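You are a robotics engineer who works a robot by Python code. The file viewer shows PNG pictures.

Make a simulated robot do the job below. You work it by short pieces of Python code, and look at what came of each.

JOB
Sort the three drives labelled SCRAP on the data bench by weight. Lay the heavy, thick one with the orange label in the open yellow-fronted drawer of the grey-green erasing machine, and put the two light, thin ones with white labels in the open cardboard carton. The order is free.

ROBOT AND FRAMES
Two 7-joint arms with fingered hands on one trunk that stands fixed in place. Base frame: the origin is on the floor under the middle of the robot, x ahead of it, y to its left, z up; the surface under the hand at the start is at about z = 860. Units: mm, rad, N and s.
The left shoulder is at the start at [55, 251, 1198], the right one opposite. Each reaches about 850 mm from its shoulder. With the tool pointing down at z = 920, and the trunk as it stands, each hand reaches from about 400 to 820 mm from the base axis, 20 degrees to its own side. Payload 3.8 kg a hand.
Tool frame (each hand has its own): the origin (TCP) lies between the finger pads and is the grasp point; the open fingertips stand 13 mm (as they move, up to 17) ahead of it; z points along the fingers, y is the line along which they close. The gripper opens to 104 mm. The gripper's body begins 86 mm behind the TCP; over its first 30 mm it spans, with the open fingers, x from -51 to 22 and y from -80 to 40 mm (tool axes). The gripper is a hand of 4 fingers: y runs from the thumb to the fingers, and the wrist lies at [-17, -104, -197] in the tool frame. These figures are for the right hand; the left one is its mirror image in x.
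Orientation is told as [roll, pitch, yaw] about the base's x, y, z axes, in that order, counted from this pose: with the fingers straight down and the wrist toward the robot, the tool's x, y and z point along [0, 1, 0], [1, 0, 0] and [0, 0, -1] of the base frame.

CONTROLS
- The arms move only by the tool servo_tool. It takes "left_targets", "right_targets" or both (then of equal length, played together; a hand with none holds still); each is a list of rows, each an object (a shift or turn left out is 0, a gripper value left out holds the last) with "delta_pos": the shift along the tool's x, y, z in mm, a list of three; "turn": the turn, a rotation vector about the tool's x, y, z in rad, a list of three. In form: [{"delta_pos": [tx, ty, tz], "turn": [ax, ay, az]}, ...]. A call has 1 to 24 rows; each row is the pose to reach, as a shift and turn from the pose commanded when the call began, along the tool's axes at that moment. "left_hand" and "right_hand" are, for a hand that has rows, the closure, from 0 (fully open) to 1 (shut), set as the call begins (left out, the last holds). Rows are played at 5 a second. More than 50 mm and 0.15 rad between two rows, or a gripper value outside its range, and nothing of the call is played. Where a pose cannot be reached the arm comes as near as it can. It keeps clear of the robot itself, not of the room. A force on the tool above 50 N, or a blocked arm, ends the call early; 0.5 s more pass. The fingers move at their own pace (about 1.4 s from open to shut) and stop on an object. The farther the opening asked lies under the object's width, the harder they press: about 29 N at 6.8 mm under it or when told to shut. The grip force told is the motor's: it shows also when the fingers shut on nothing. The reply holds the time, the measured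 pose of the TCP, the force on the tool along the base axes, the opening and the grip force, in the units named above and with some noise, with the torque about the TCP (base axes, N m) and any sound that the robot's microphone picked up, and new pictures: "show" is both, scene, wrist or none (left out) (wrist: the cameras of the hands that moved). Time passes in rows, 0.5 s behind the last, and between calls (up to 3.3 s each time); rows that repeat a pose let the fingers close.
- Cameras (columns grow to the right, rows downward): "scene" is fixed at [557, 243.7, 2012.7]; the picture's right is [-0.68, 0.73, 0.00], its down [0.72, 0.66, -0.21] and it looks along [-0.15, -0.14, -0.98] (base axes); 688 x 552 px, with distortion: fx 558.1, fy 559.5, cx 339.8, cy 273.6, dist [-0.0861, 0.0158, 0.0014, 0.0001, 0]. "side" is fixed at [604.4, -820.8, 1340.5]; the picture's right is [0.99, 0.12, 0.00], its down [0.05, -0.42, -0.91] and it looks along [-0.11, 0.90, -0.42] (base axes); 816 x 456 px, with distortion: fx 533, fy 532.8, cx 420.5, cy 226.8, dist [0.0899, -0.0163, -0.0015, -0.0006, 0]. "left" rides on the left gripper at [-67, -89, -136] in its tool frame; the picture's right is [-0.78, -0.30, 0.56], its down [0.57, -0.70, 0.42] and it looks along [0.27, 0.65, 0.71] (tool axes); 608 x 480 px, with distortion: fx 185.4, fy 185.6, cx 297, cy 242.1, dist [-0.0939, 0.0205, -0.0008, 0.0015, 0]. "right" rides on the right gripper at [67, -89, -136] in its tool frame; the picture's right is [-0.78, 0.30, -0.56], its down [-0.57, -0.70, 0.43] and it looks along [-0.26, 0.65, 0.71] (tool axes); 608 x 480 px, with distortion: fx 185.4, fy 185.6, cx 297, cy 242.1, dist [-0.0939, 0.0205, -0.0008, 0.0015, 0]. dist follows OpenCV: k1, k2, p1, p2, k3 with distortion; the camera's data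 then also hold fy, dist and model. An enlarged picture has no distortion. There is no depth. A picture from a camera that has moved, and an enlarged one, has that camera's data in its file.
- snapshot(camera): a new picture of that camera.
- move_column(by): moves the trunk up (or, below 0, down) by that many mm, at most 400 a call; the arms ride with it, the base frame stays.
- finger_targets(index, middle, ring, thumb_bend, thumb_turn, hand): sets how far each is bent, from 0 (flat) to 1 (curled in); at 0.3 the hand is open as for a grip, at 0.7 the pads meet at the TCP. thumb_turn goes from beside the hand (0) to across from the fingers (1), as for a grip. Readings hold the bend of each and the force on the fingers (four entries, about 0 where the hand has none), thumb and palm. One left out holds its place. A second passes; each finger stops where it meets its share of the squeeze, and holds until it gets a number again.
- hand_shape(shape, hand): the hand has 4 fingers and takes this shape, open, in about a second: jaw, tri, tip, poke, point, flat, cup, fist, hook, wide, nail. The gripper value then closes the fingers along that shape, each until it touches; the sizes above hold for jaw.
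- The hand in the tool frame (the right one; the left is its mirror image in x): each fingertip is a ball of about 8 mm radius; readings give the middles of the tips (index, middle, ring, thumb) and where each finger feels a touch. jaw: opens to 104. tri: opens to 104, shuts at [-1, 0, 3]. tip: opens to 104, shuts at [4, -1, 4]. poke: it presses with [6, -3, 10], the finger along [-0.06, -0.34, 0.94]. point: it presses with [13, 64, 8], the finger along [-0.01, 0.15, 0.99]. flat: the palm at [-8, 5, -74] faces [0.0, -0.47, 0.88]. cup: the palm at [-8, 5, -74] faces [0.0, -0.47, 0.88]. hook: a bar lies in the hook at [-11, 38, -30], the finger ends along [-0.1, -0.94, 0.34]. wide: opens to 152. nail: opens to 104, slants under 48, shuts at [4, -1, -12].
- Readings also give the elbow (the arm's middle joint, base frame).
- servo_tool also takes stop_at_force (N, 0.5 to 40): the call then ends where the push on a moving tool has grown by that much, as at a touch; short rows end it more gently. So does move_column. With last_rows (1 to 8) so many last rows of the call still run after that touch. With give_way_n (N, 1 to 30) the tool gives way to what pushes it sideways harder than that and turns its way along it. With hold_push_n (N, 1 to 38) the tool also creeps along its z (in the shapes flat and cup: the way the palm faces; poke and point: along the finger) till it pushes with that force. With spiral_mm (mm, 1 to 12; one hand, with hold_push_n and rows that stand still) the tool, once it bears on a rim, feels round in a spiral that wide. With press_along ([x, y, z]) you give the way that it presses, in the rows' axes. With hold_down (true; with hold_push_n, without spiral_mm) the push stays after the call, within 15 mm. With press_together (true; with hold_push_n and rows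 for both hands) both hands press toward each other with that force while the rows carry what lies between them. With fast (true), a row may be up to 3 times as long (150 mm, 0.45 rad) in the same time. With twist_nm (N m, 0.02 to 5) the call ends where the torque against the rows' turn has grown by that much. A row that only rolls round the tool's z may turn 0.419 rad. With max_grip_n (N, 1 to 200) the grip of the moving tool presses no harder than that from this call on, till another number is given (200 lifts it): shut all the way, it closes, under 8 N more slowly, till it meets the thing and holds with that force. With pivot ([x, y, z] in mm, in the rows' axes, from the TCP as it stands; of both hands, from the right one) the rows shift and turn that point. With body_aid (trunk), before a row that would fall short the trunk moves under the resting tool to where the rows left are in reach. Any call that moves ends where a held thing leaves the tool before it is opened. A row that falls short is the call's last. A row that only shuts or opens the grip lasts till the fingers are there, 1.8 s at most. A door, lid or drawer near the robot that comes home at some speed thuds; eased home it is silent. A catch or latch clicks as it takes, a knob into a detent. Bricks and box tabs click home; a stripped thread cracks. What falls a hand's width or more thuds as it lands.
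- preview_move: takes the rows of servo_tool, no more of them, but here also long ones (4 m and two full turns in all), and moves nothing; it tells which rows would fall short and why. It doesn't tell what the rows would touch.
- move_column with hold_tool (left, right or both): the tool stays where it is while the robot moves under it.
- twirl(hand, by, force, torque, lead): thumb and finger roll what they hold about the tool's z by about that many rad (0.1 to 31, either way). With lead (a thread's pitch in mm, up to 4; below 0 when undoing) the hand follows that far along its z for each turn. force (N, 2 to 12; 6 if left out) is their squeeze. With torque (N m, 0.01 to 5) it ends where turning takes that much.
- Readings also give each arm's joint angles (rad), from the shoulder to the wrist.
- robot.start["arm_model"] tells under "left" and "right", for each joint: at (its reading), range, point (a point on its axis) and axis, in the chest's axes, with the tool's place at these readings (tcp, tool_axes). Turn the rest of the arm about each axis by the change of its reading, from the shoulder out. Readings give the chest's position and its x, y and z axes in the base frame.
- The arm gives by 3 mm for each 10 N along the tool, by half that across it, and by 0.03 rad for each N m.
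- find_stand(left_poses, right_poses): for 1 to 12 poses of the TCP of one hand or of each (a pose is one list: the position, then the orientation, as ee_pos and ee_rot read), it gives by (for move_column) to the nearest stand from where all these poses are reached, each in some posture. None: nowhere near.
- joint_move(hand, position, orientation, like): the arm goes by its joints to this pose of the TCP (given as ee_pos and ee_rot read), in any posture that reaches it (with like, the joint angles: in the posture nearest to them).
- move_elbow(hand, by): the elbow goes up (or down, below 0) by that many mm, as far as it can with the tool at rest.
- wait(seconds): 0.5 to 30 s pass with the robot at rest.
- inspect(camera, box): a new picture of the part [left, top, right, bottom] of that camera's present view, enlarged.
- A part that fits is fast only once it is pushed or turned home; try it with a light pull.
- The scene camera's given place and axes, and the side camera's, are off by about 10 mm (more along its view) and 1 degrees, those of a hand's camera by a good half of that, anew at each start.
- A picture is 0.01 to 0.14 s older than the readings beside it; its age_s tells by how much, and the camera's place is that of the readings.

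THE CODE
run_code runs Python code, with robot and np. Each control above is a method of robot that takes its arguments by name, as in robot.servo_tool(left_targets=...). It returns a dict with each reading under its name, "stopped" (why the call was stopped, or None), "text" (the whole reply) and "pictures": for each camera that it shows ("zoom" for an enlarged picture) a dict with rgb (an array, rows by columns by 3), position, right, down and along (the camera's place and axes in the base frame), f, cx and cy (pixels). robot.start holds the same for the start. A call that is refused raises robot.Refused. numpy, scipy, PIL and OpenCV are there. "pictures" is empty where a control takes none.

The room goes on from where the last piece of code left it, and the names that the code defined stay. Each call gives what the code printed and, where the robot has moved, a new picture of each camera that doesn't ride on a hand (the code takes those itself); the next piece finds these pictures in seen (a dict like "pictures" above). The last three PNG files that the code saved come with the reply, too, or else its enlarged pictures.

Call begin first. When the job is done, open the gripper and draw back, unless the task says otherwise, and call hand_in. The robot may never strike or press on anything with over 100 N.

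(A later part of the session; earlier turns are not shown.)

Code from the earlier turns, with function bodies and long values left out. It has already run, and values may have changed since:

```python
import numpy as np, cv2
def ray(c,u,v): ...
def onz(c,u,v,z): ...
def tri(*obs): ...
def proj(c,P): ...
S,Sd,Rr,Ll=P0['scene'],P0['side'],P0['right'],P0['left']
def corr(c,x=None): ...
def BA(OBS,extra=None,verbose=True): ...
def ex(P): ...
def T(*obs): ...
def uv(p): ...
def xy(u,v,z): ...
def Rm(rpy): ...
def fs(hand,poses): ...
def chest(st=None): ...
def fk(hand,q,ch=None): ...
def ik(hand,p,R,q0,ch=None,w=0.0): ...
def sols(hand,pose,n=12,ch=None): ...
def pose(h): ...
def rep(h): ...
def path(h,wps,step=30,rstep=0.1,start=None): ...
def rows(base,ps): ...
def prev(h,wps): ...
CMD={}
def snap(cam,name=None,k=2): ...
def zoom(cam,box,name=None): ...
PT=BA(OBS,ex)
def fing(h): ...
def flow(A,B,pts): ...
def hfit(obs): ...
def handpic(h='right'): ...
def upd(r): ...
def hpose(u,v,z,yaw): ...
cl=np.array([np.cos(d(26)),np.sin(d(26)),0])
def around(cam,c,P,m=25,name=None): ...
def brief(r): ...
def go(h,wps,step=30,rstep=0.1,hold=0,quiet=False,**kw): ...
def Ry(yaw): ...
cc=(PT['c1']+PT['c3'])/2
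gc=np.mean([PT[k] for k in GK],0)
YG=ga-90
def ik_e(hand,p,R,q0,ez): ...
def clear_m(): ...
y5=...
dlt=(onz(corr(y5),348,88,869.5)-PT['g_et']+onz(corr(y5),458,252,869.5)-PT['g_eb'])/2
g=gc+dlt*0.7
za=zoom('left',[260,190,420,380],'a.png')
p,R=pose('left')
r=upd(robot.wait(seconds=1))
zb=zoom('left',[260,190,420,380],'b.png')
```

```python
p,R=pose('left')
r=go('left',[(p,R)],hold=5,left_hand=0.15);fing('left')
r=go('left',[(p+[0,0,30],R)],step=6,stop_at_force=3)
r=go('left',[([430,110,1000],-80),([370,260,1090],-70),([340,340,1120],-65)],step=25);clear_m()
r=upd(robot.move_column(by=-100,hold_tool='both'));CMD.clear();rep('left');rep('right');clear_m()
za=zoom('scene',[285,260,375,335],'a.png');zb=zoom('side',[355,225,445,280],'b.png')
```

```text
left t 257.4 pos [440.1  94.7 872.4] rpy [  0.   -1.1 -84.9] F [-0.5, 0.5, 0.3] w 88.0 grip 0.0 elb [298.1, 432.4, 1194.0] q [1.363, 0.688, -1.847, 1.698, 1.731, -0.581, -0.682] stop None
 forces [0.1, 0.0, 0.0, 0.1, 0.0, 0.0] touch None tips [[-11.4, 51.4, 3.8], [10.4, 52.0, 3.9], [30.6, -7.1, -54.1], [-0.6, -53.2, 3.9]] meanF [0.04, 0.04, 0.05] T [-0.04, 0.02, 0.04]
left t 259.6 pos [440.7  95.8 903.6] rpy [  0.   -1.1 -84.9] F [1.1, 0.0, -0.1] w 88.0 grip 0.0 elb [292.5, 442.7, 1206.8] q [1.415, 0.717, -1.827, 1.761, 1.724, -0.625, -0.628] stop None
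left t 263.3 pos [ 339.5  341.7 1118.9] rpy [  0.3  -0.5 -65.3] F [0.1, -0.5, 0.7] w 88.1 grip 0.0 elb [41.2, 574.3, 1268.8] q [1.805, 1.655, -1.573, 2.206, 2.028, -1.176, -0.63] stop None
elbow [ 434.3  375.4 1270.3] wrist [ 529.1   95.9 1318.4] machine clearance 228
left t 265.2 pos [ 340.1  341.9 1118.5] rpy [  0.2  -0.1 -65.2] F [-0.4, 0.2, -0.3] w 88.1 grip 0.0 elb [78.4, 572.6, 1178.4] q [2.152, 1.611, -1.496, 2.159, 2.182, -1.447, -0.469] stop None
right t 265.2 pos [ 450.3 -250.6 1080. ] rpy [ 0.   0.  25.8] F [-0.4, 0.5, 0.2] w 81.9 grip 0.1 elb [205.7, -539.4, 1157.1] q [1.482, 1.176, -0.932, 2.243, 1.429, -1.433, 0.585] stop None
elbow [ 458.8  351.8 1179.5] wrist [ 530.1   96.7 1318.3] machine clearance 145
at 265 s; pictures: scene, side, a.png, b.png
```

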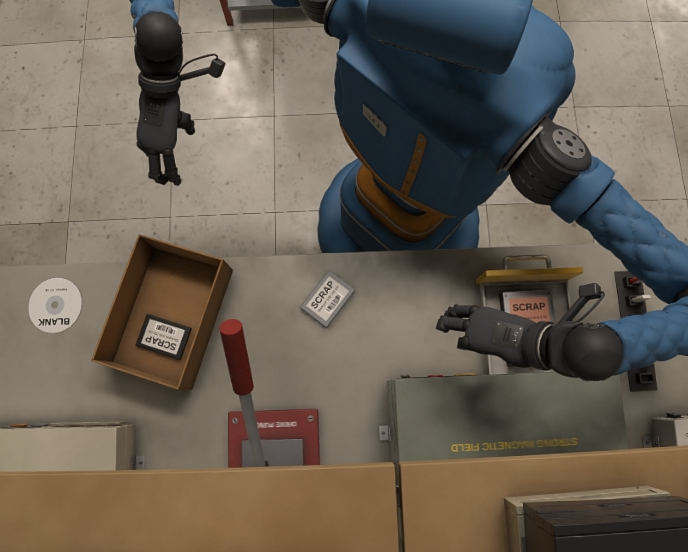

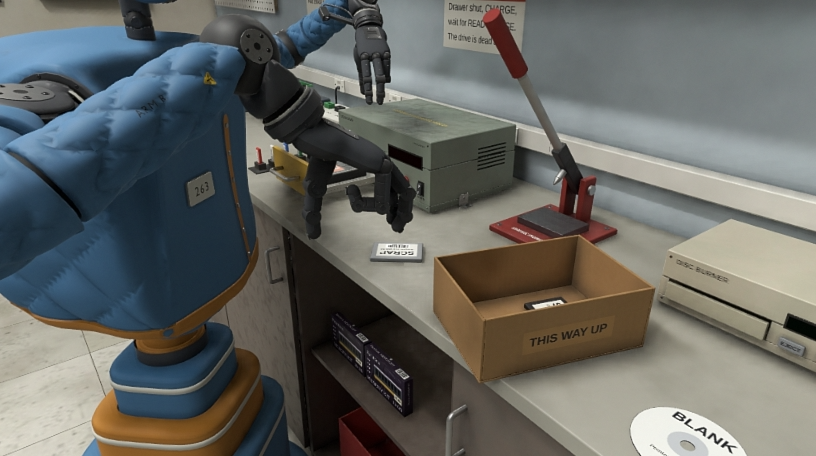

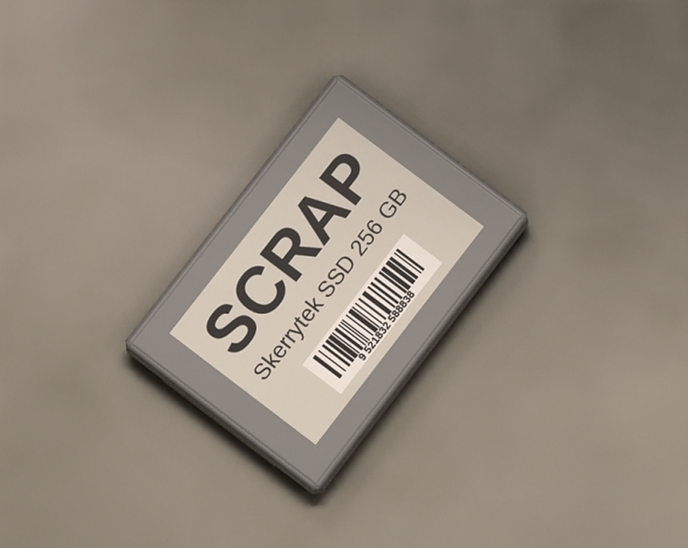

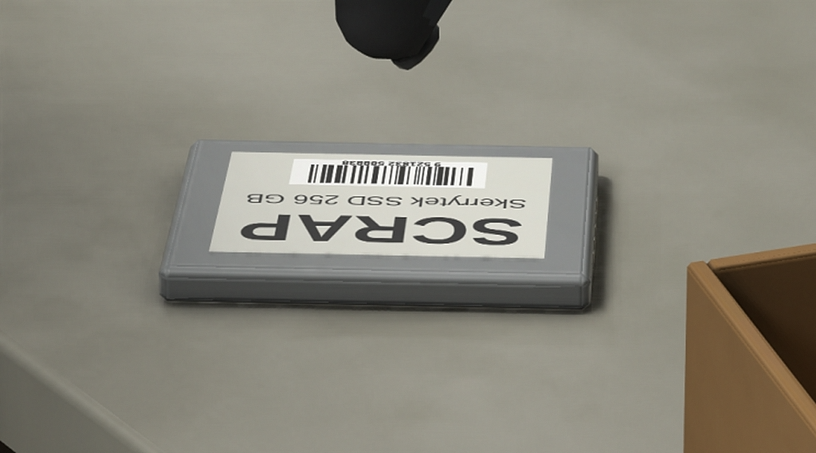

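```python
Lb=[T((za,*a),(zb,*b)) for a,b in [((338,118),(209,251)),((484,226),(231,151)),((316,444),(552,158)),((169,333),(545,258))]];print(Lb)
Lb=np.array([x[0] for x in Lb]);g=Lb.mean(0);dd=Lb[3]-Lb[0]+Lb[2]-Lb[1];Y2=np.degrees(np.arctan2(dd[1],dd[0]))+90;print(g,Y2)
tB=cc-44*cl
r=prev('right',[([440,-90,1040],60),([g[0],g[1],960],Y2),([g[0],g[1],872],Y2),([470,50,995],75),([560,-50,998],45),([tB[0],tB[1],998],26),([tB[0],tB[1],876],26)])
if 'every row' in r['text']:
    r=go('right',[([440,-90,1040],60),([g[0],g[1],960],Ry(Y2)),([g[0]-1,g[1],905],Ry(Y2))],step=20,right_hand=0.13,max_grip_n=9)
    r=go('right',[([g[0]-1,g[1],881],Ry(Y2))],step=5,stop_at_force=3)
    if not r['stopped']:
        r=go('right',[([g[0]-1,g[1],867],Ry(Y2))],step=1.3,stop_at_force=2.2);fing('right')
    za=zoom('right',[180,190,340,380],'a.png')
```

```text
[(array([404.7,  65.4, 870.6]), [0.3, 0.3]), (array([399.5, 117.1, 871.2]), [0.3, 0.3]), (array([477.2, 124.6, 871.1]), [0.1, 0.1]), (array([482.4,  72.7, 870.7]), [0.1, 0.1])]
[440.9  95.  870.9] 95.41730301949907
every row is in reach
right fingertips at the last pose, as now bent (base frame): [[688.0, -107.0, 872.0], [697.0, -127.0, 872.0], [655.0, -168.0, 930.0], [603.0, -160.0, 873.0]]
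right t 270.1 pos [440.3  95.4 905. ] rpy [-0.1 -1.  95.5] F [0.1, -0.7, -0.1] w 89.7 grip 0.0 elb [361.7, -291.5, 1054.8] q [1.288, 0.208, -1.285, 1.616, 1.419, -1.148, -0.384] stop None
right t 271.5 pos [439.6  94.8 880.5] rpy [-0.1 -1.  95.6] F [-0.3, 0.2, -1.0] w 89.7 grip 0.0 elb [355.9, -286.8, 1040.2] q [1.248, 0.208, -1.304, 1.595, 1.393, -1.117, -0.414] stop None
  >> ["stopped in row 9 (right hand): the force on the tool changed by as much as was asked; the commanded pose now lies on the row's line, as far along as the tool got"]
!! err 5.1
right t 273.9 pos [441.2  94.6 871.9] rpy [-0.2 -1.  95.5] F [0.7, -0.9, 0.7] w 89.7 grip 0.1 elb [354.8, -289.1, 1033.9] q [1.234, 0.209, -1.311, 1.588, 1.382, -1.107, -0.424] stop stopped in row 9 (right hand): the force on the tool changed by as much as was asked; the commanded pose now lies on the row's line, as far along as the tool got
 forces [0.0, 0.8, 0.0, 0.1, 0.4, 0.0] touch [None, [-10.4, 54.5, 12.7], None, [0.1, -53.4, 11.6]] tips [[11.5, 53.2, 3.8], [-11.5, 53.0, 4.2], [-30.1, -6.3, -54.1], [-0.4, -54.2, 3.3]] meanF None T [0.02, 0.0, -0.02]
at 274 s; pictures: scene, side, a.png
```

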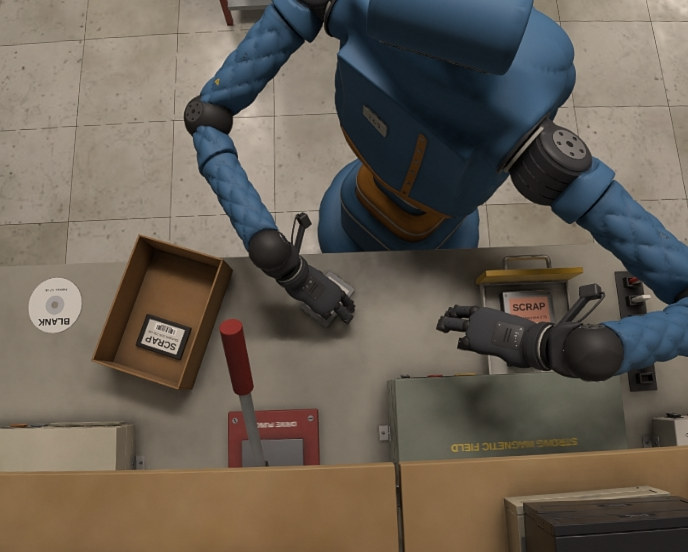

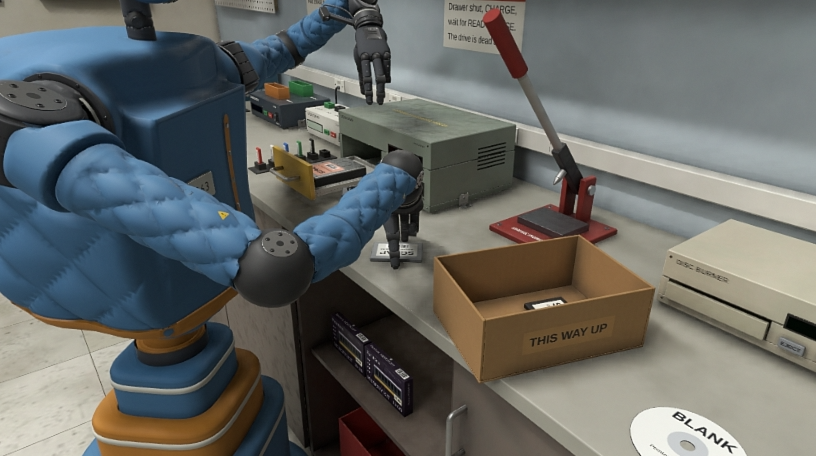

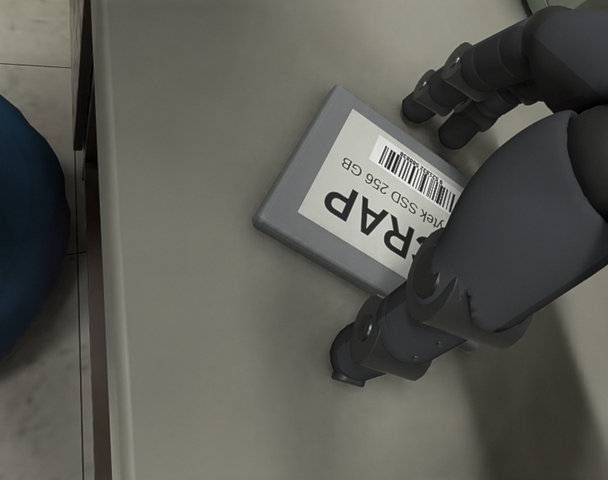

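```python
p,R=pose('right')
r=go('right',[(p,R)],hold=8,right_hand=1.0,max_grip_n=9,hold_push_n=2);fing('right')
za=zoom('right',[180,190,340,380],'a.png')
p,R=pose('right')
r=go('right',[(p+[0,0,10],R)],step=2.5,hold=3);fing('right')
r=upd(robot.wait(seconds=2));fing('right')
zb=zoom('right',[180,190,340,380],'b.png')
print(flow(za,zb,[(353,112),(298,213),(340,205)]))
```

```text
right t 276.1 pos [440.1  95.3 873.4] rpy [-0.1 -0.7 95.5] F [-0.4, -1.3, 2.5] w 65.1 grip 9.2 elb [355.8, -287.7, 1038.0] q [1.237, 0.206, -1.311, 1.585, 1.384, -1.112, -0.422] stop None
 forces [3.5, 4.2, 0.0, 0.1, 10.4, 0.0] touch [[10.0, 33.3, 4.5], [-10.5, 34.4, 4.5], None, [0.8, -39.2, 5.7]] tips [[10.0, 40.4, 4.0], [-10.4, 40.0, 3.9], [-29.9, -6.7, -62.2], [-0.8, -42.4, 3.0]] meanF [-0.16, -0.83, 2.37] T [-0.16, -0.01, -0.02]
right t 277.6 pos [439.5  95.3 882.9] rpy [-0.1 -1.  95.5] F [-0.1, 0.1, -1.1] w 64.5 grip 9.0 elb [358.7, -289.6, 1040.0] q [1.25, 0.209, -1.299, 1.6, 1.393, -1.124, -0.408] stop None
 forces [4.0, 4.4, 0.0, 0.0, 8.3, 0.0] touch [[10.6, 35.1, 4.3], [-11.1, 34.4, 3.6], None, [0.2, -35.0, 3.6]] tips [[10.0, 40.4, 4.0], [-10.4, 40.0, 3.9], [-30.1, -4.9, -63.6], [-0.8, -42.4, 3.0]] meanF [0.38, -0.24, -0.87] T [0.03, -0.03, -0.05]
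 forces [4.1, 4.4, 0.0, 0.0, 8.2, 0.1] touch [[10.5, 34.9, 4.3], [-11.4, 35.3, 4.0], None, [0.6, -35.5, 3.2]] tips [[10.0, 40.4, 4.0], [-10.4, 40.0, 3.9], [-30.1, -4.9, -63.6], [-0.8, -42.4, 3.0]] meanF [0.04, -0.23, -0.71] T [0.05, 0.01, 0.0]
[[ 0.2  0.1]
 [ 0.8 -1. ]
 [ 0.3 -0.8]]
at 280 s; pictures: scene, side, a.png, b.png
```

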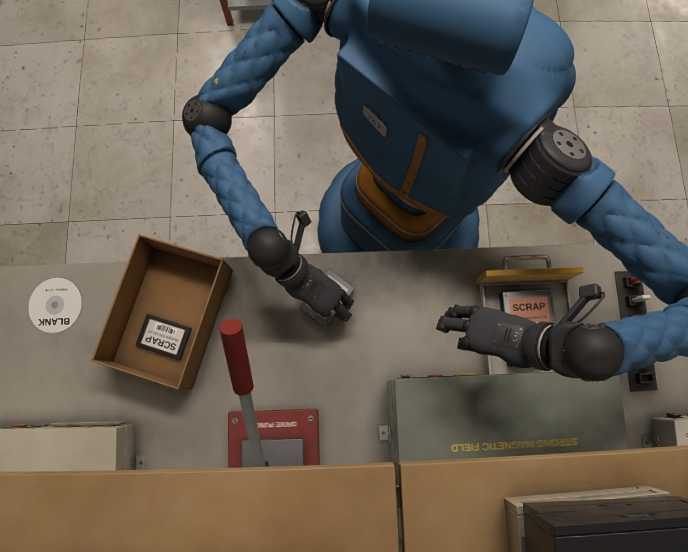

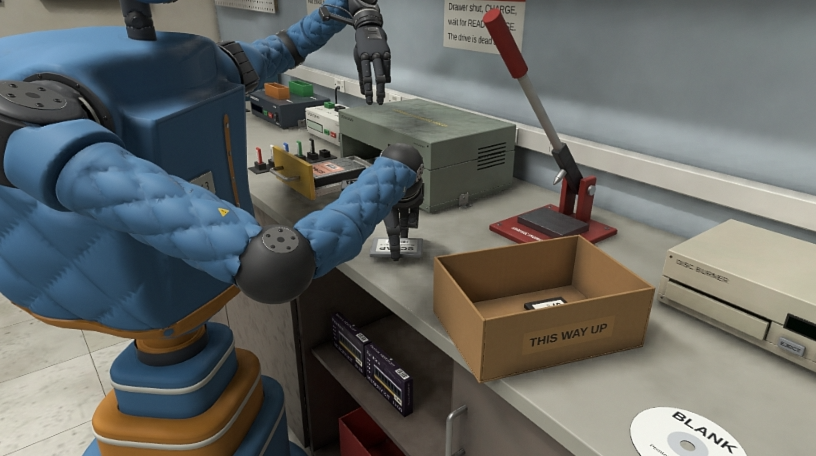

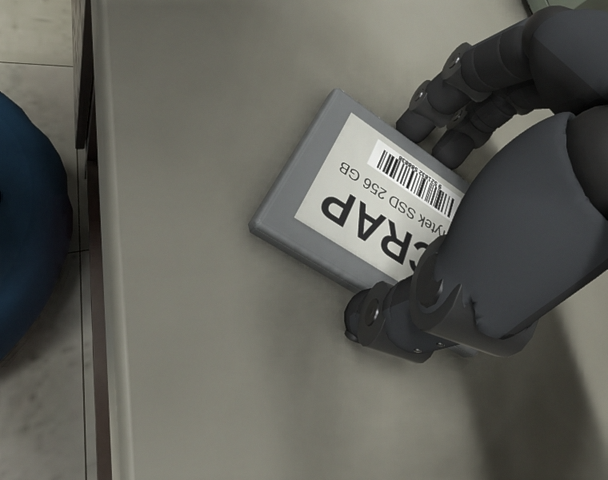

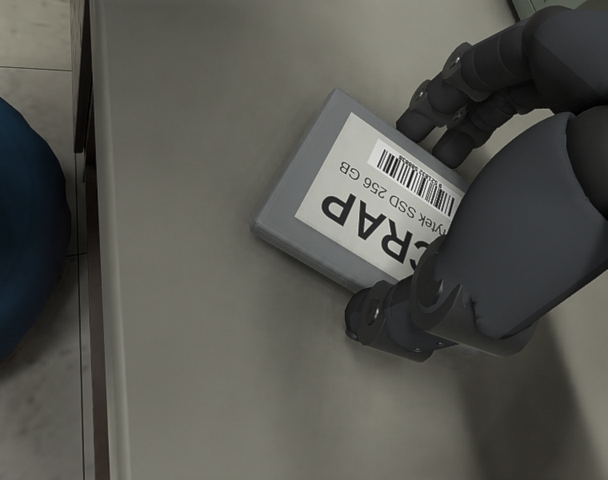

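```python
tB=cc-49*cl
r=go('right',[([445,90,930],Ry(92)),([470,50,997],Ry(75)),([560,-40,998],Ry(45)),([tB[0],tB[1],998],Ry(26))],step=16,rstep=0.07,hold=2);fing('right')
print(onz(corr(S),*proj(corr(S),PT['c1'])[0],959))
r=go('right',[([tB[0],tB[1],910],Ry(26))],step=5,stop_at_force=2.5)
R3=snap('right','a.png')
z=zoom('scene',[70,210,270,410],'b.png')
z=zoom('side',[400,150,680,390],'c.png')
```

```text
right t 285.8 pos [ 644.2 -143.7  994.7] rpy [ 0.4 -1.  26.2] F [-0.9, 0.7, -0.4] w 62.9 grip 9.3 elb [340.2, -402.7, 1112.7] q [1.438, 0.579, -1.122, 1.517, 1.087, -1.246, 0.407] stop None
 forces [4.1, 4.6, 0.0, 0.1, 8.9, 0.1] touch [[9.9, 34.2, 3.9], [-10.4, 33.6, 4.4], None, [-0.6, -34.6, 3.2]] tips [[10.0, 40.4, 4.0], [-10.4, 40.0, 3.9], [-29.8, -4.5, -64.7], [0.1, -41.4, 2.2]] meanF [-0.16, 0.15, -0.93] T [0.02, -0.02, -0.02]
[ 610.8 -254.5  959. ]
right t 289.8 pos [ 644.  -142.3  907. ] rpy [ 0.4 -1.  26.2] F [-0.2, -0.1, -0.9] w 62.9 grip 8.8 elb [327.7, -404.0, 1074.8] q [1.299, 0.579, -1.178, 1.491, 0.986, -1.087, 0.414] stop None
at 290 s; pictures: scene, side, a.png, b.png, c.png
```

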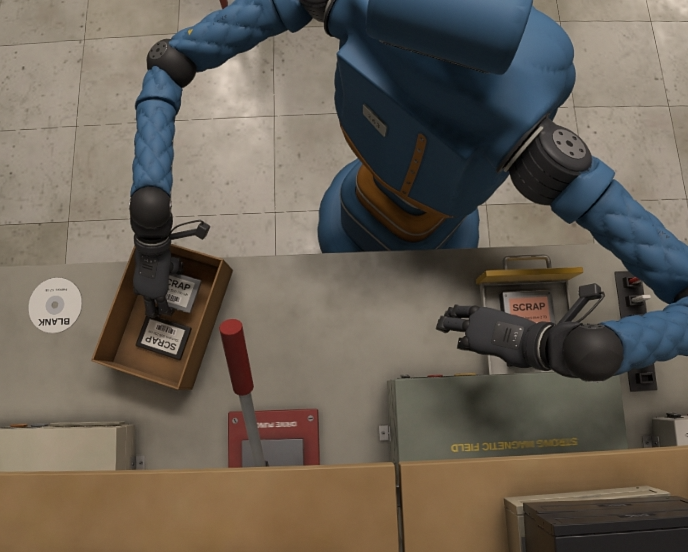

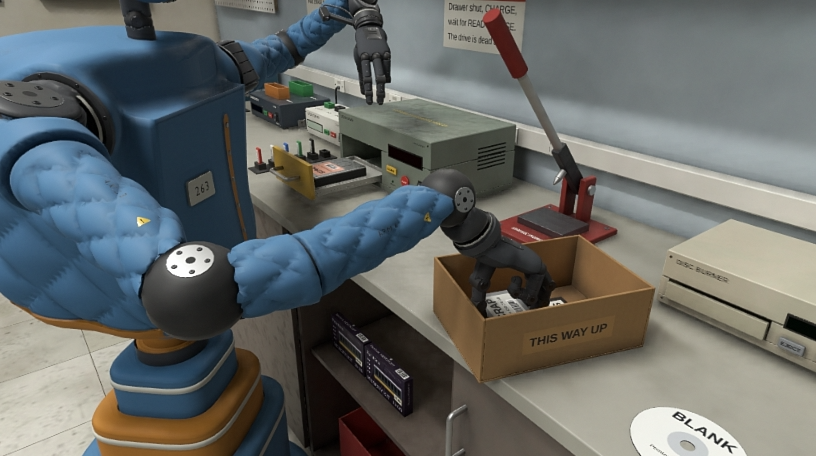

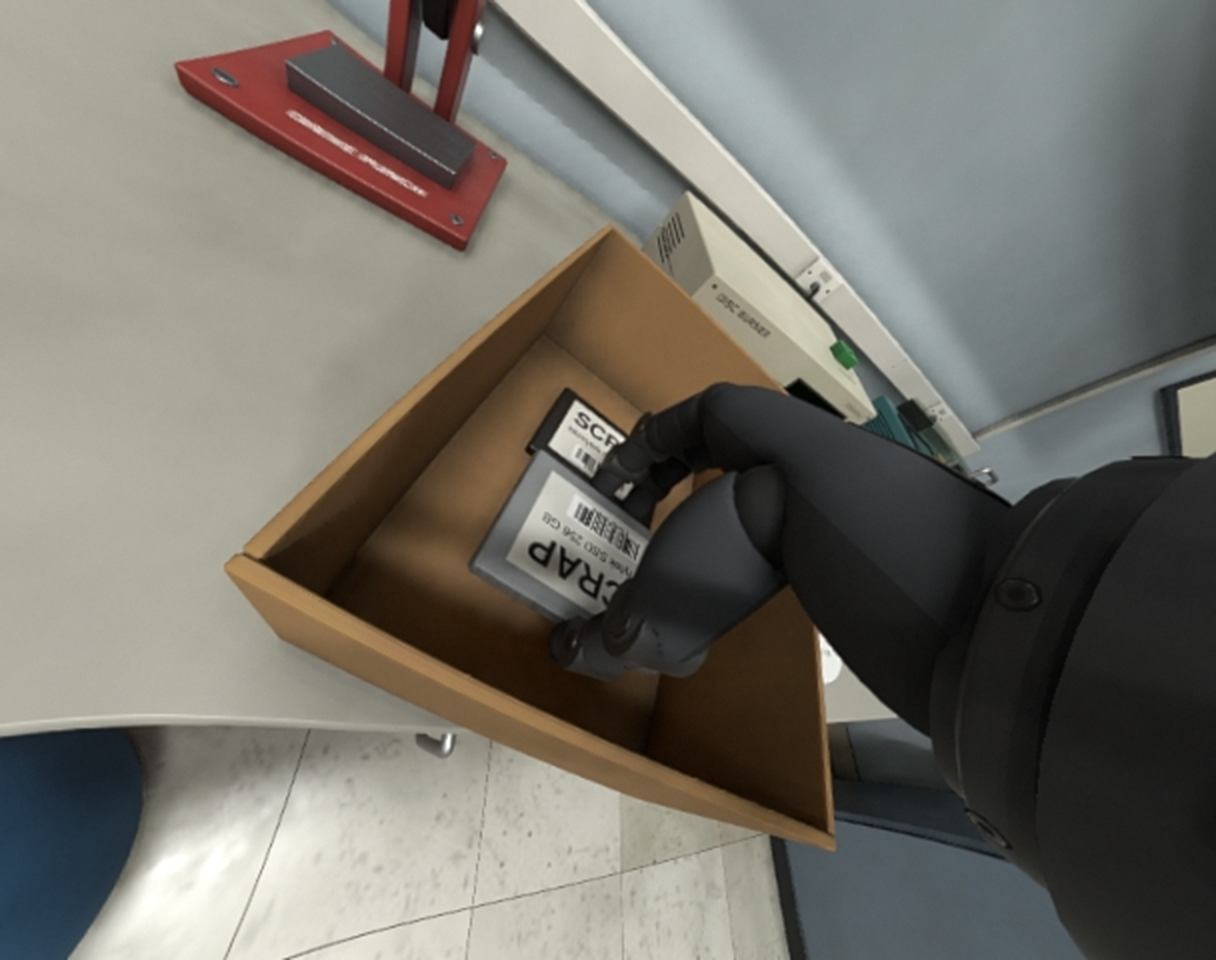

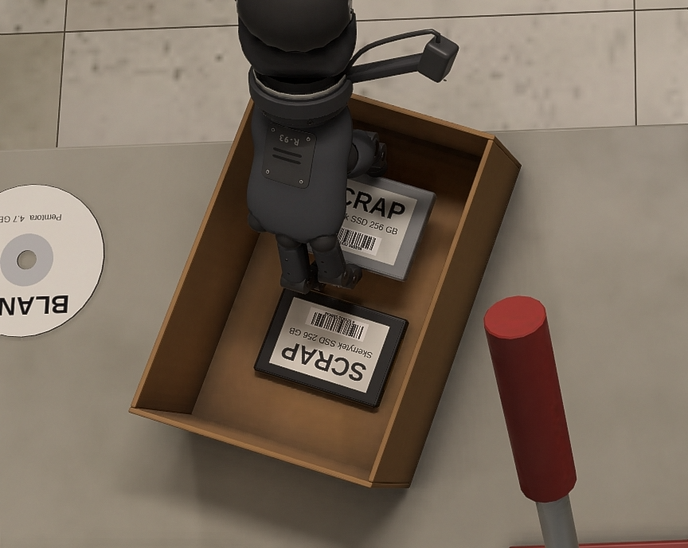

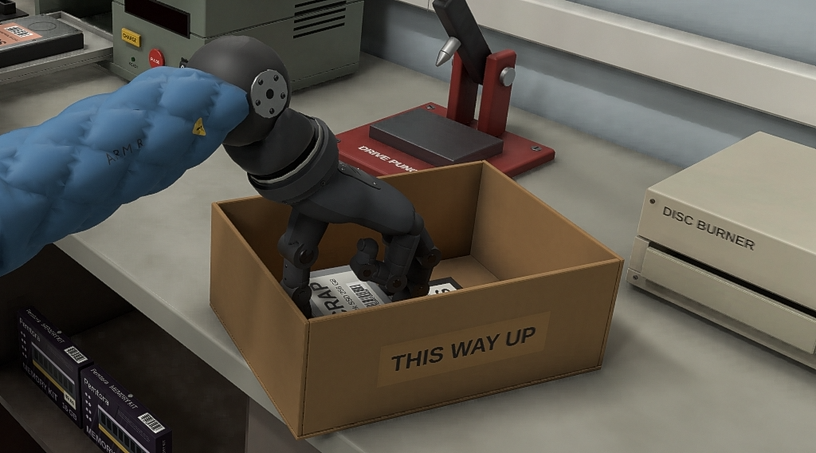

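```python
r=go('right',[([tB[0],tB[1],887],Ry(26))],step=4,stop_at_force=2.5)
if not r['stopped']:
    r=go('right',[([tB[0],tB[1],871],Ry(26))],step=1.2,stop_at_force=2.0)
r=upd(robot.wait(seconds=1));fing('right')
R3=snap('right','a.png')
```

```text
right t 291.5 pos [ 644.2 -141.6  885.3] rpy [ 0.4 -1.  26.2] F [1.3, 0.6, -0.3] w 62.9 grip 9.0 elb [330.3, -402.8, 1066.9] q [1.26, 0.574, -1.187, 1.473, 0.958, -1.049, 0.412] stop None
  >> ["stopped in row 10 (right hand): the force on the tool changed by as much as was asked; the commanded pose now lies on the row's line, as far along as the tool got"]
!! err 6.2
right t 293.9 pos [ 643.3 -140.6  877.1] rpy [ 0.4 -1.  26.2] F [0.2, -0.1, -0.4] w 62.9 grip 8.8 elb [325.9, -401.5, 1060.3] q [1.246, 0.569, -1.189, 1.464, 0.948, -1.035, 0.41] stop stopped in row 10 (right hand): the force on the tool changed by as much as was asked; the commanded pose now lies on the row's line, as far along as the tool got
 forces [4.2, 4.5, 0.0, 0.1, 9.8, 0.1] touch [[10.7, 34.5, 3.8], [-11.1, 33.9, 4.2], None, [0.7, -36.6, 4.1]] tips [[10.0, 40.4, 4.0], [-10.4, 40.0, 3.9], [-29.8, -4.5, -64.7], [0.4, -41.4, 2.9]] meanF [0.09, 0.46, -0.01] T [-0.04, 0.04, -0.04]
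at 295 s; pictures: scene, side, a.png
```

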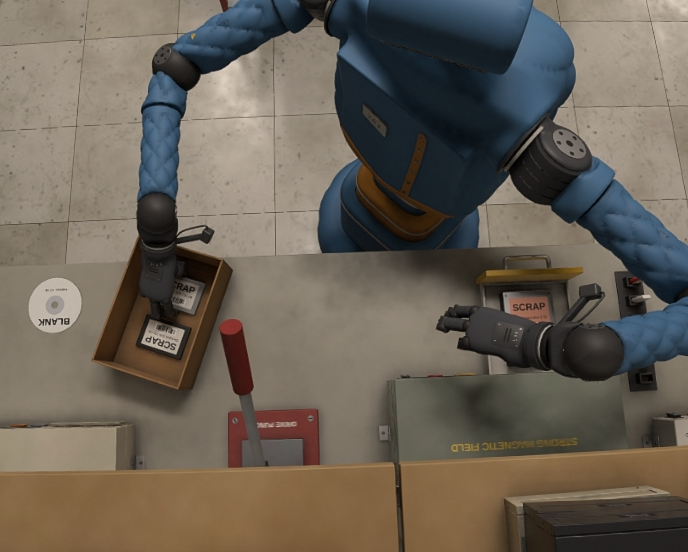

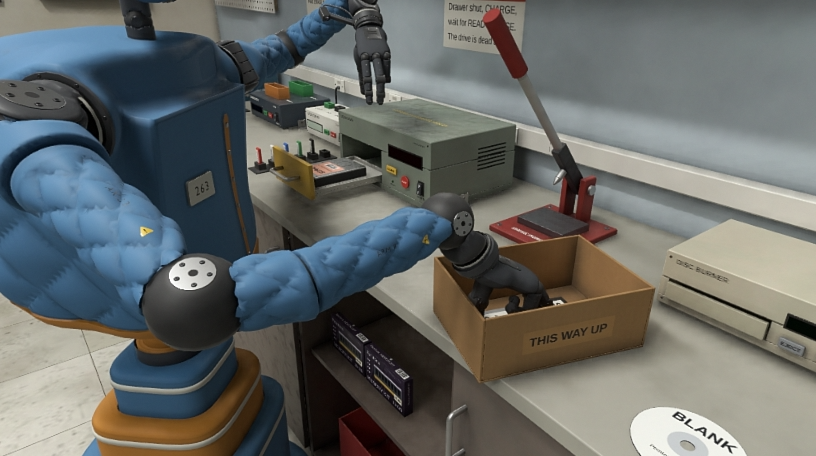

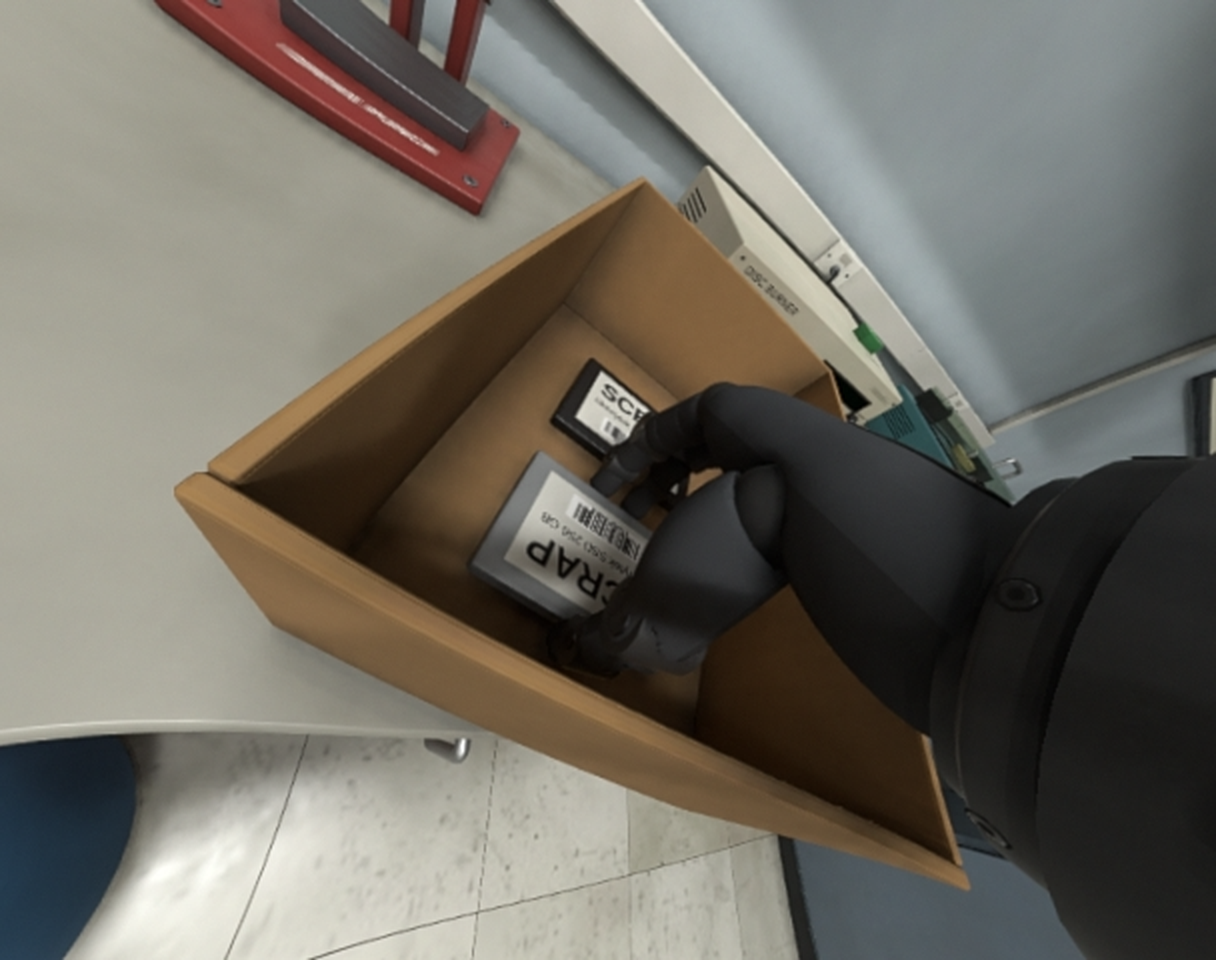

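```python
p,R=pose('right')
r=go('right',[(p,R)],hold=5,right_hand=0.25);fing('right')
r=go('right',[(p+[0,0,25],R),([p[0]+10*cl[0],p[1]+10*cl[1],1005],R)],step=5,stop_at_force=3)
if not r['stopped']:
    r=go('right',[([560,-220,1060],20),([470,-300,1130],10)],step=25,right_hand=0.0)
    r=go('left',[([330,330,1160],-65)],step=25,left_hand=0.0,hold=2)
    upd(robot.wait(seconds=2))
z=zoom('scene',[70,210,270,410],'a.png')
z=zoom('scene',[460,245,600,385],'b.png')
z=zoom('side',[240,110,460,230],'c.png')
rep('left');rep('right')
```

```text
right t 297.0 pos [ 643.3 -142.4  876.2] rpy [ 0.4 -1.  26.2] F [-1.1, -1.0, 0.3] w 76.2 grip 0.0 elb [326.3, -402.8, 1058.1] q [1.244, 0.571, -1.189, 1.466, 0.948, -1.033, 0.41] stop None
 forces [0.0, 0.0, 0.1, 0.0, 0.0, 0.0] touch None tips [[11.8, 47.2, 3.9], [-10.4, 47.2, 4.2], [-29.9, -7.0, -53.7], [0.2, -48.8, 3.0]] meanF [0.15, 0.02, 0.13] T [0.02, 0.01, -0.01]
right t 302.9 pos [ 653.5 -136.2 1006.1] rpy [ 0.4 -1.  26.2] F [-0.4, 0.3, 0.7] w 76.2 grip 0.1 elb [348.1, -390.2, 1114.3] q [1.447, 0.539, -1.093, 1.464, 1.082, -1.269, 0.377] stop None
right t 305.8 pos [ 469.3 -299.2 1129.8] rpy [ 0.1 -0.4 10.2] F [0.8, -0.7, -0.3] w 103.7 grip 0.1 elb [209.4, -537.1, 1170.6] q [1.55, 1.164, -0.859, 2.135, 1.391, -1.62, 0.716] stop None
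left t 306.6 pos [ 329.2  330.3 1160.6] rpy [  0.3  -0.1 -65.2] F [-0.3, -0.4, 0.5] w 103.9 grip 0.1 elb [88.8, 574.0, 1193.2] q [2.196, 1.552, -1.415, 2.14, 2.234, -1.51, -0.374] stop None
left t 308.6 pos [ 329.3  330.3 1160.3] rpy [  0.3  -0.2 -65.2] F [0.5, 0.4, -0.9] w 103.9 grip 0.1 elb [88.8, 574.0, 1193.2] q [2.196, 1.552, -1.415, 2.14, 2.236, -1.51, -0.374] stop None
right t 308.6 pos [ 469.6 -299.  1129.6] rpy [ 0.1 -0.3 10.2] F [0.6, -0.6, -0.7] w 103.7 grip 0.0 elb [209.4, -537.1, 1170.6] q [1.552, 1.162, -0.86, 2.133, 1.391, -1.621, 0.714] stop None
at 309 s; pictures: scene, side, a.png, b.png, c.png
```

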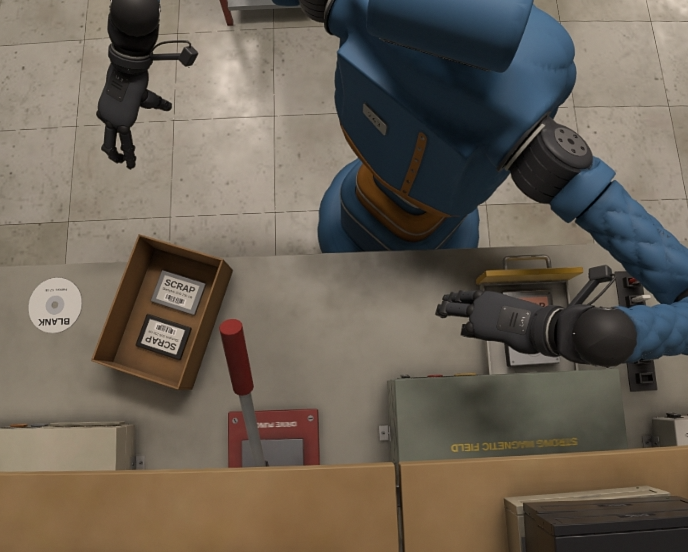

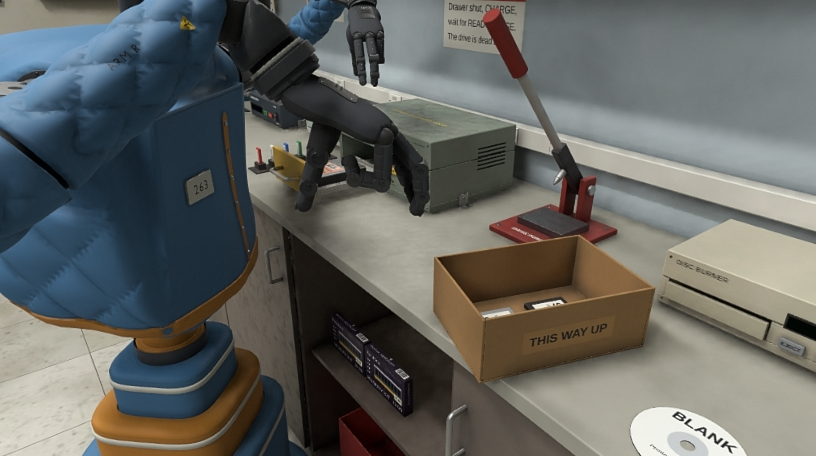

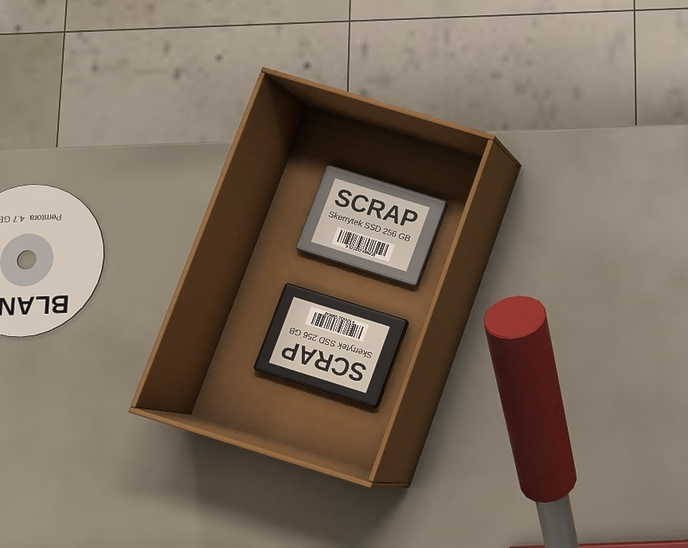

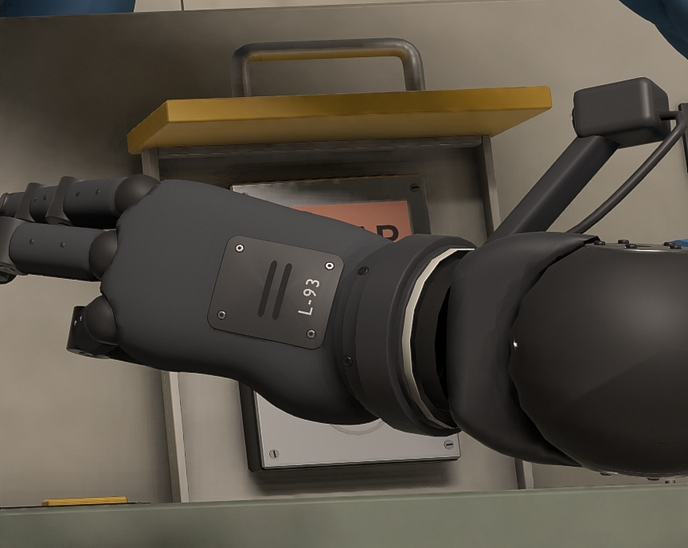

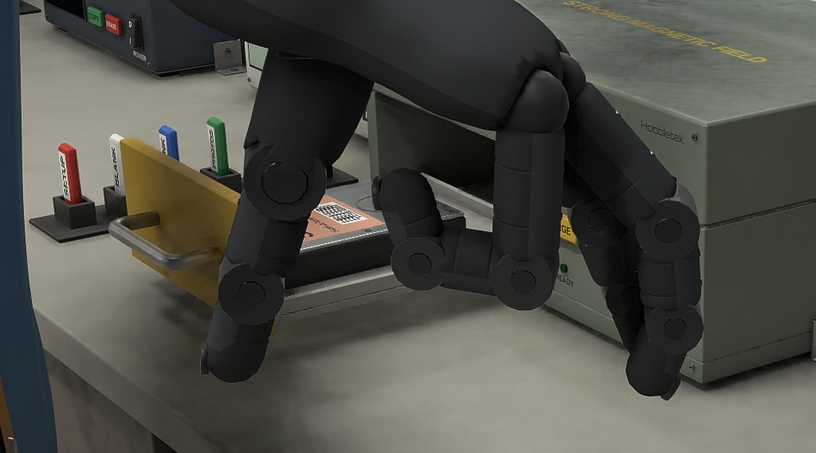

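```python
upd(robot.hand_shape(shape='jaw',hand='right'));upd(robot.hand_shape(shape='jaw',hand='left'))
r=go('right',[([450,-420,1200],0)],step=25)
z=zoom('side',[240,110,460,230],'c.png')
L5=snap('left','a.png');rep('left')
```

```text
right t 312.7 pos [ 449.7 -416.6 1200.6] rpy [ 0.  -0.3  0.1] F [0.1, 0.5, 0.4] w 103.7 grip 0.0 elb [162.3, -559.4, 1188.3] q [1.651, 1.318, -0.747, 1.929, 1.477, -1.772, 0.536] stop None
left t 312.7 pos [ 329.3  330.  1160.3] rpy [  0.3  -0.1 -65.2] F [0.6, -0.4, -0.8] w 103.8 grip 0.2 elb [88.8, 574.0, 1193.2] q [2.194, 1.552, -1.415, 2.14, 2.234, -1.51, -0.374] stop None
at 313 s; pictures: scene, side, c.png, a.png
```

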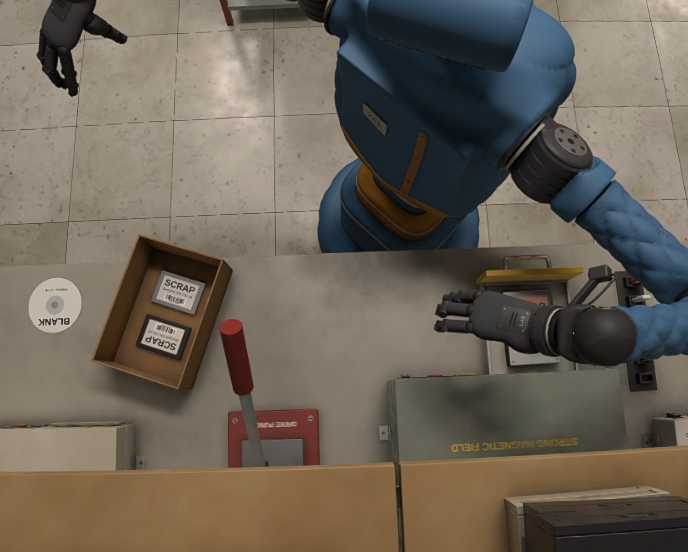

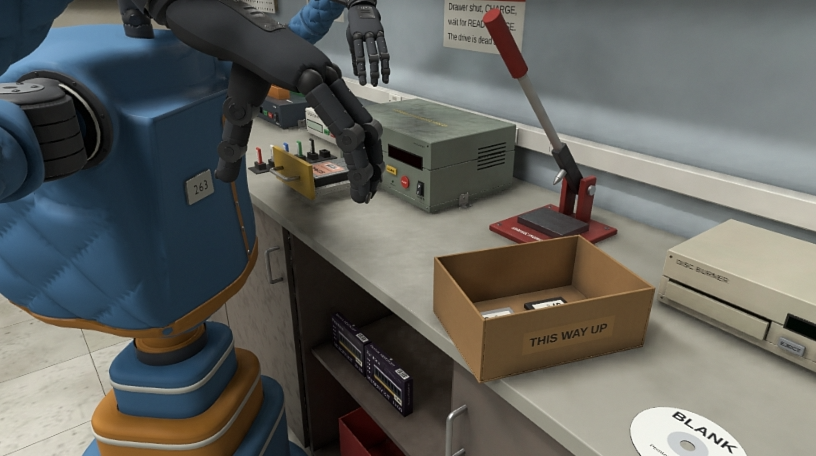

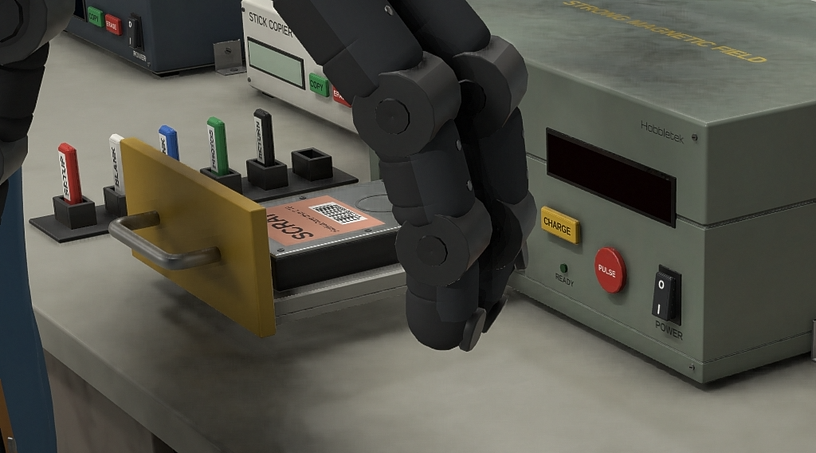

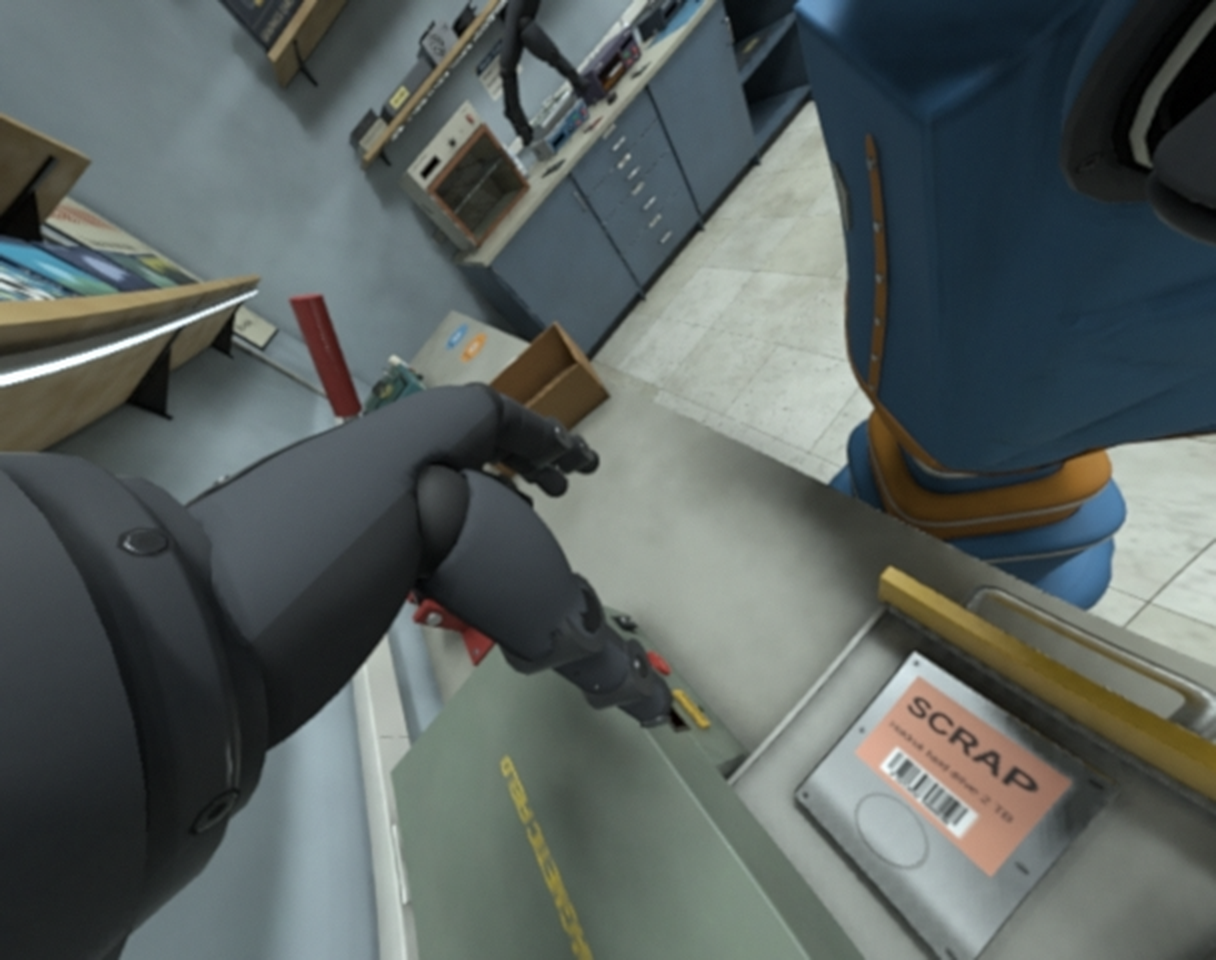

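Request:
hand_in()

```text
Handed in.
```

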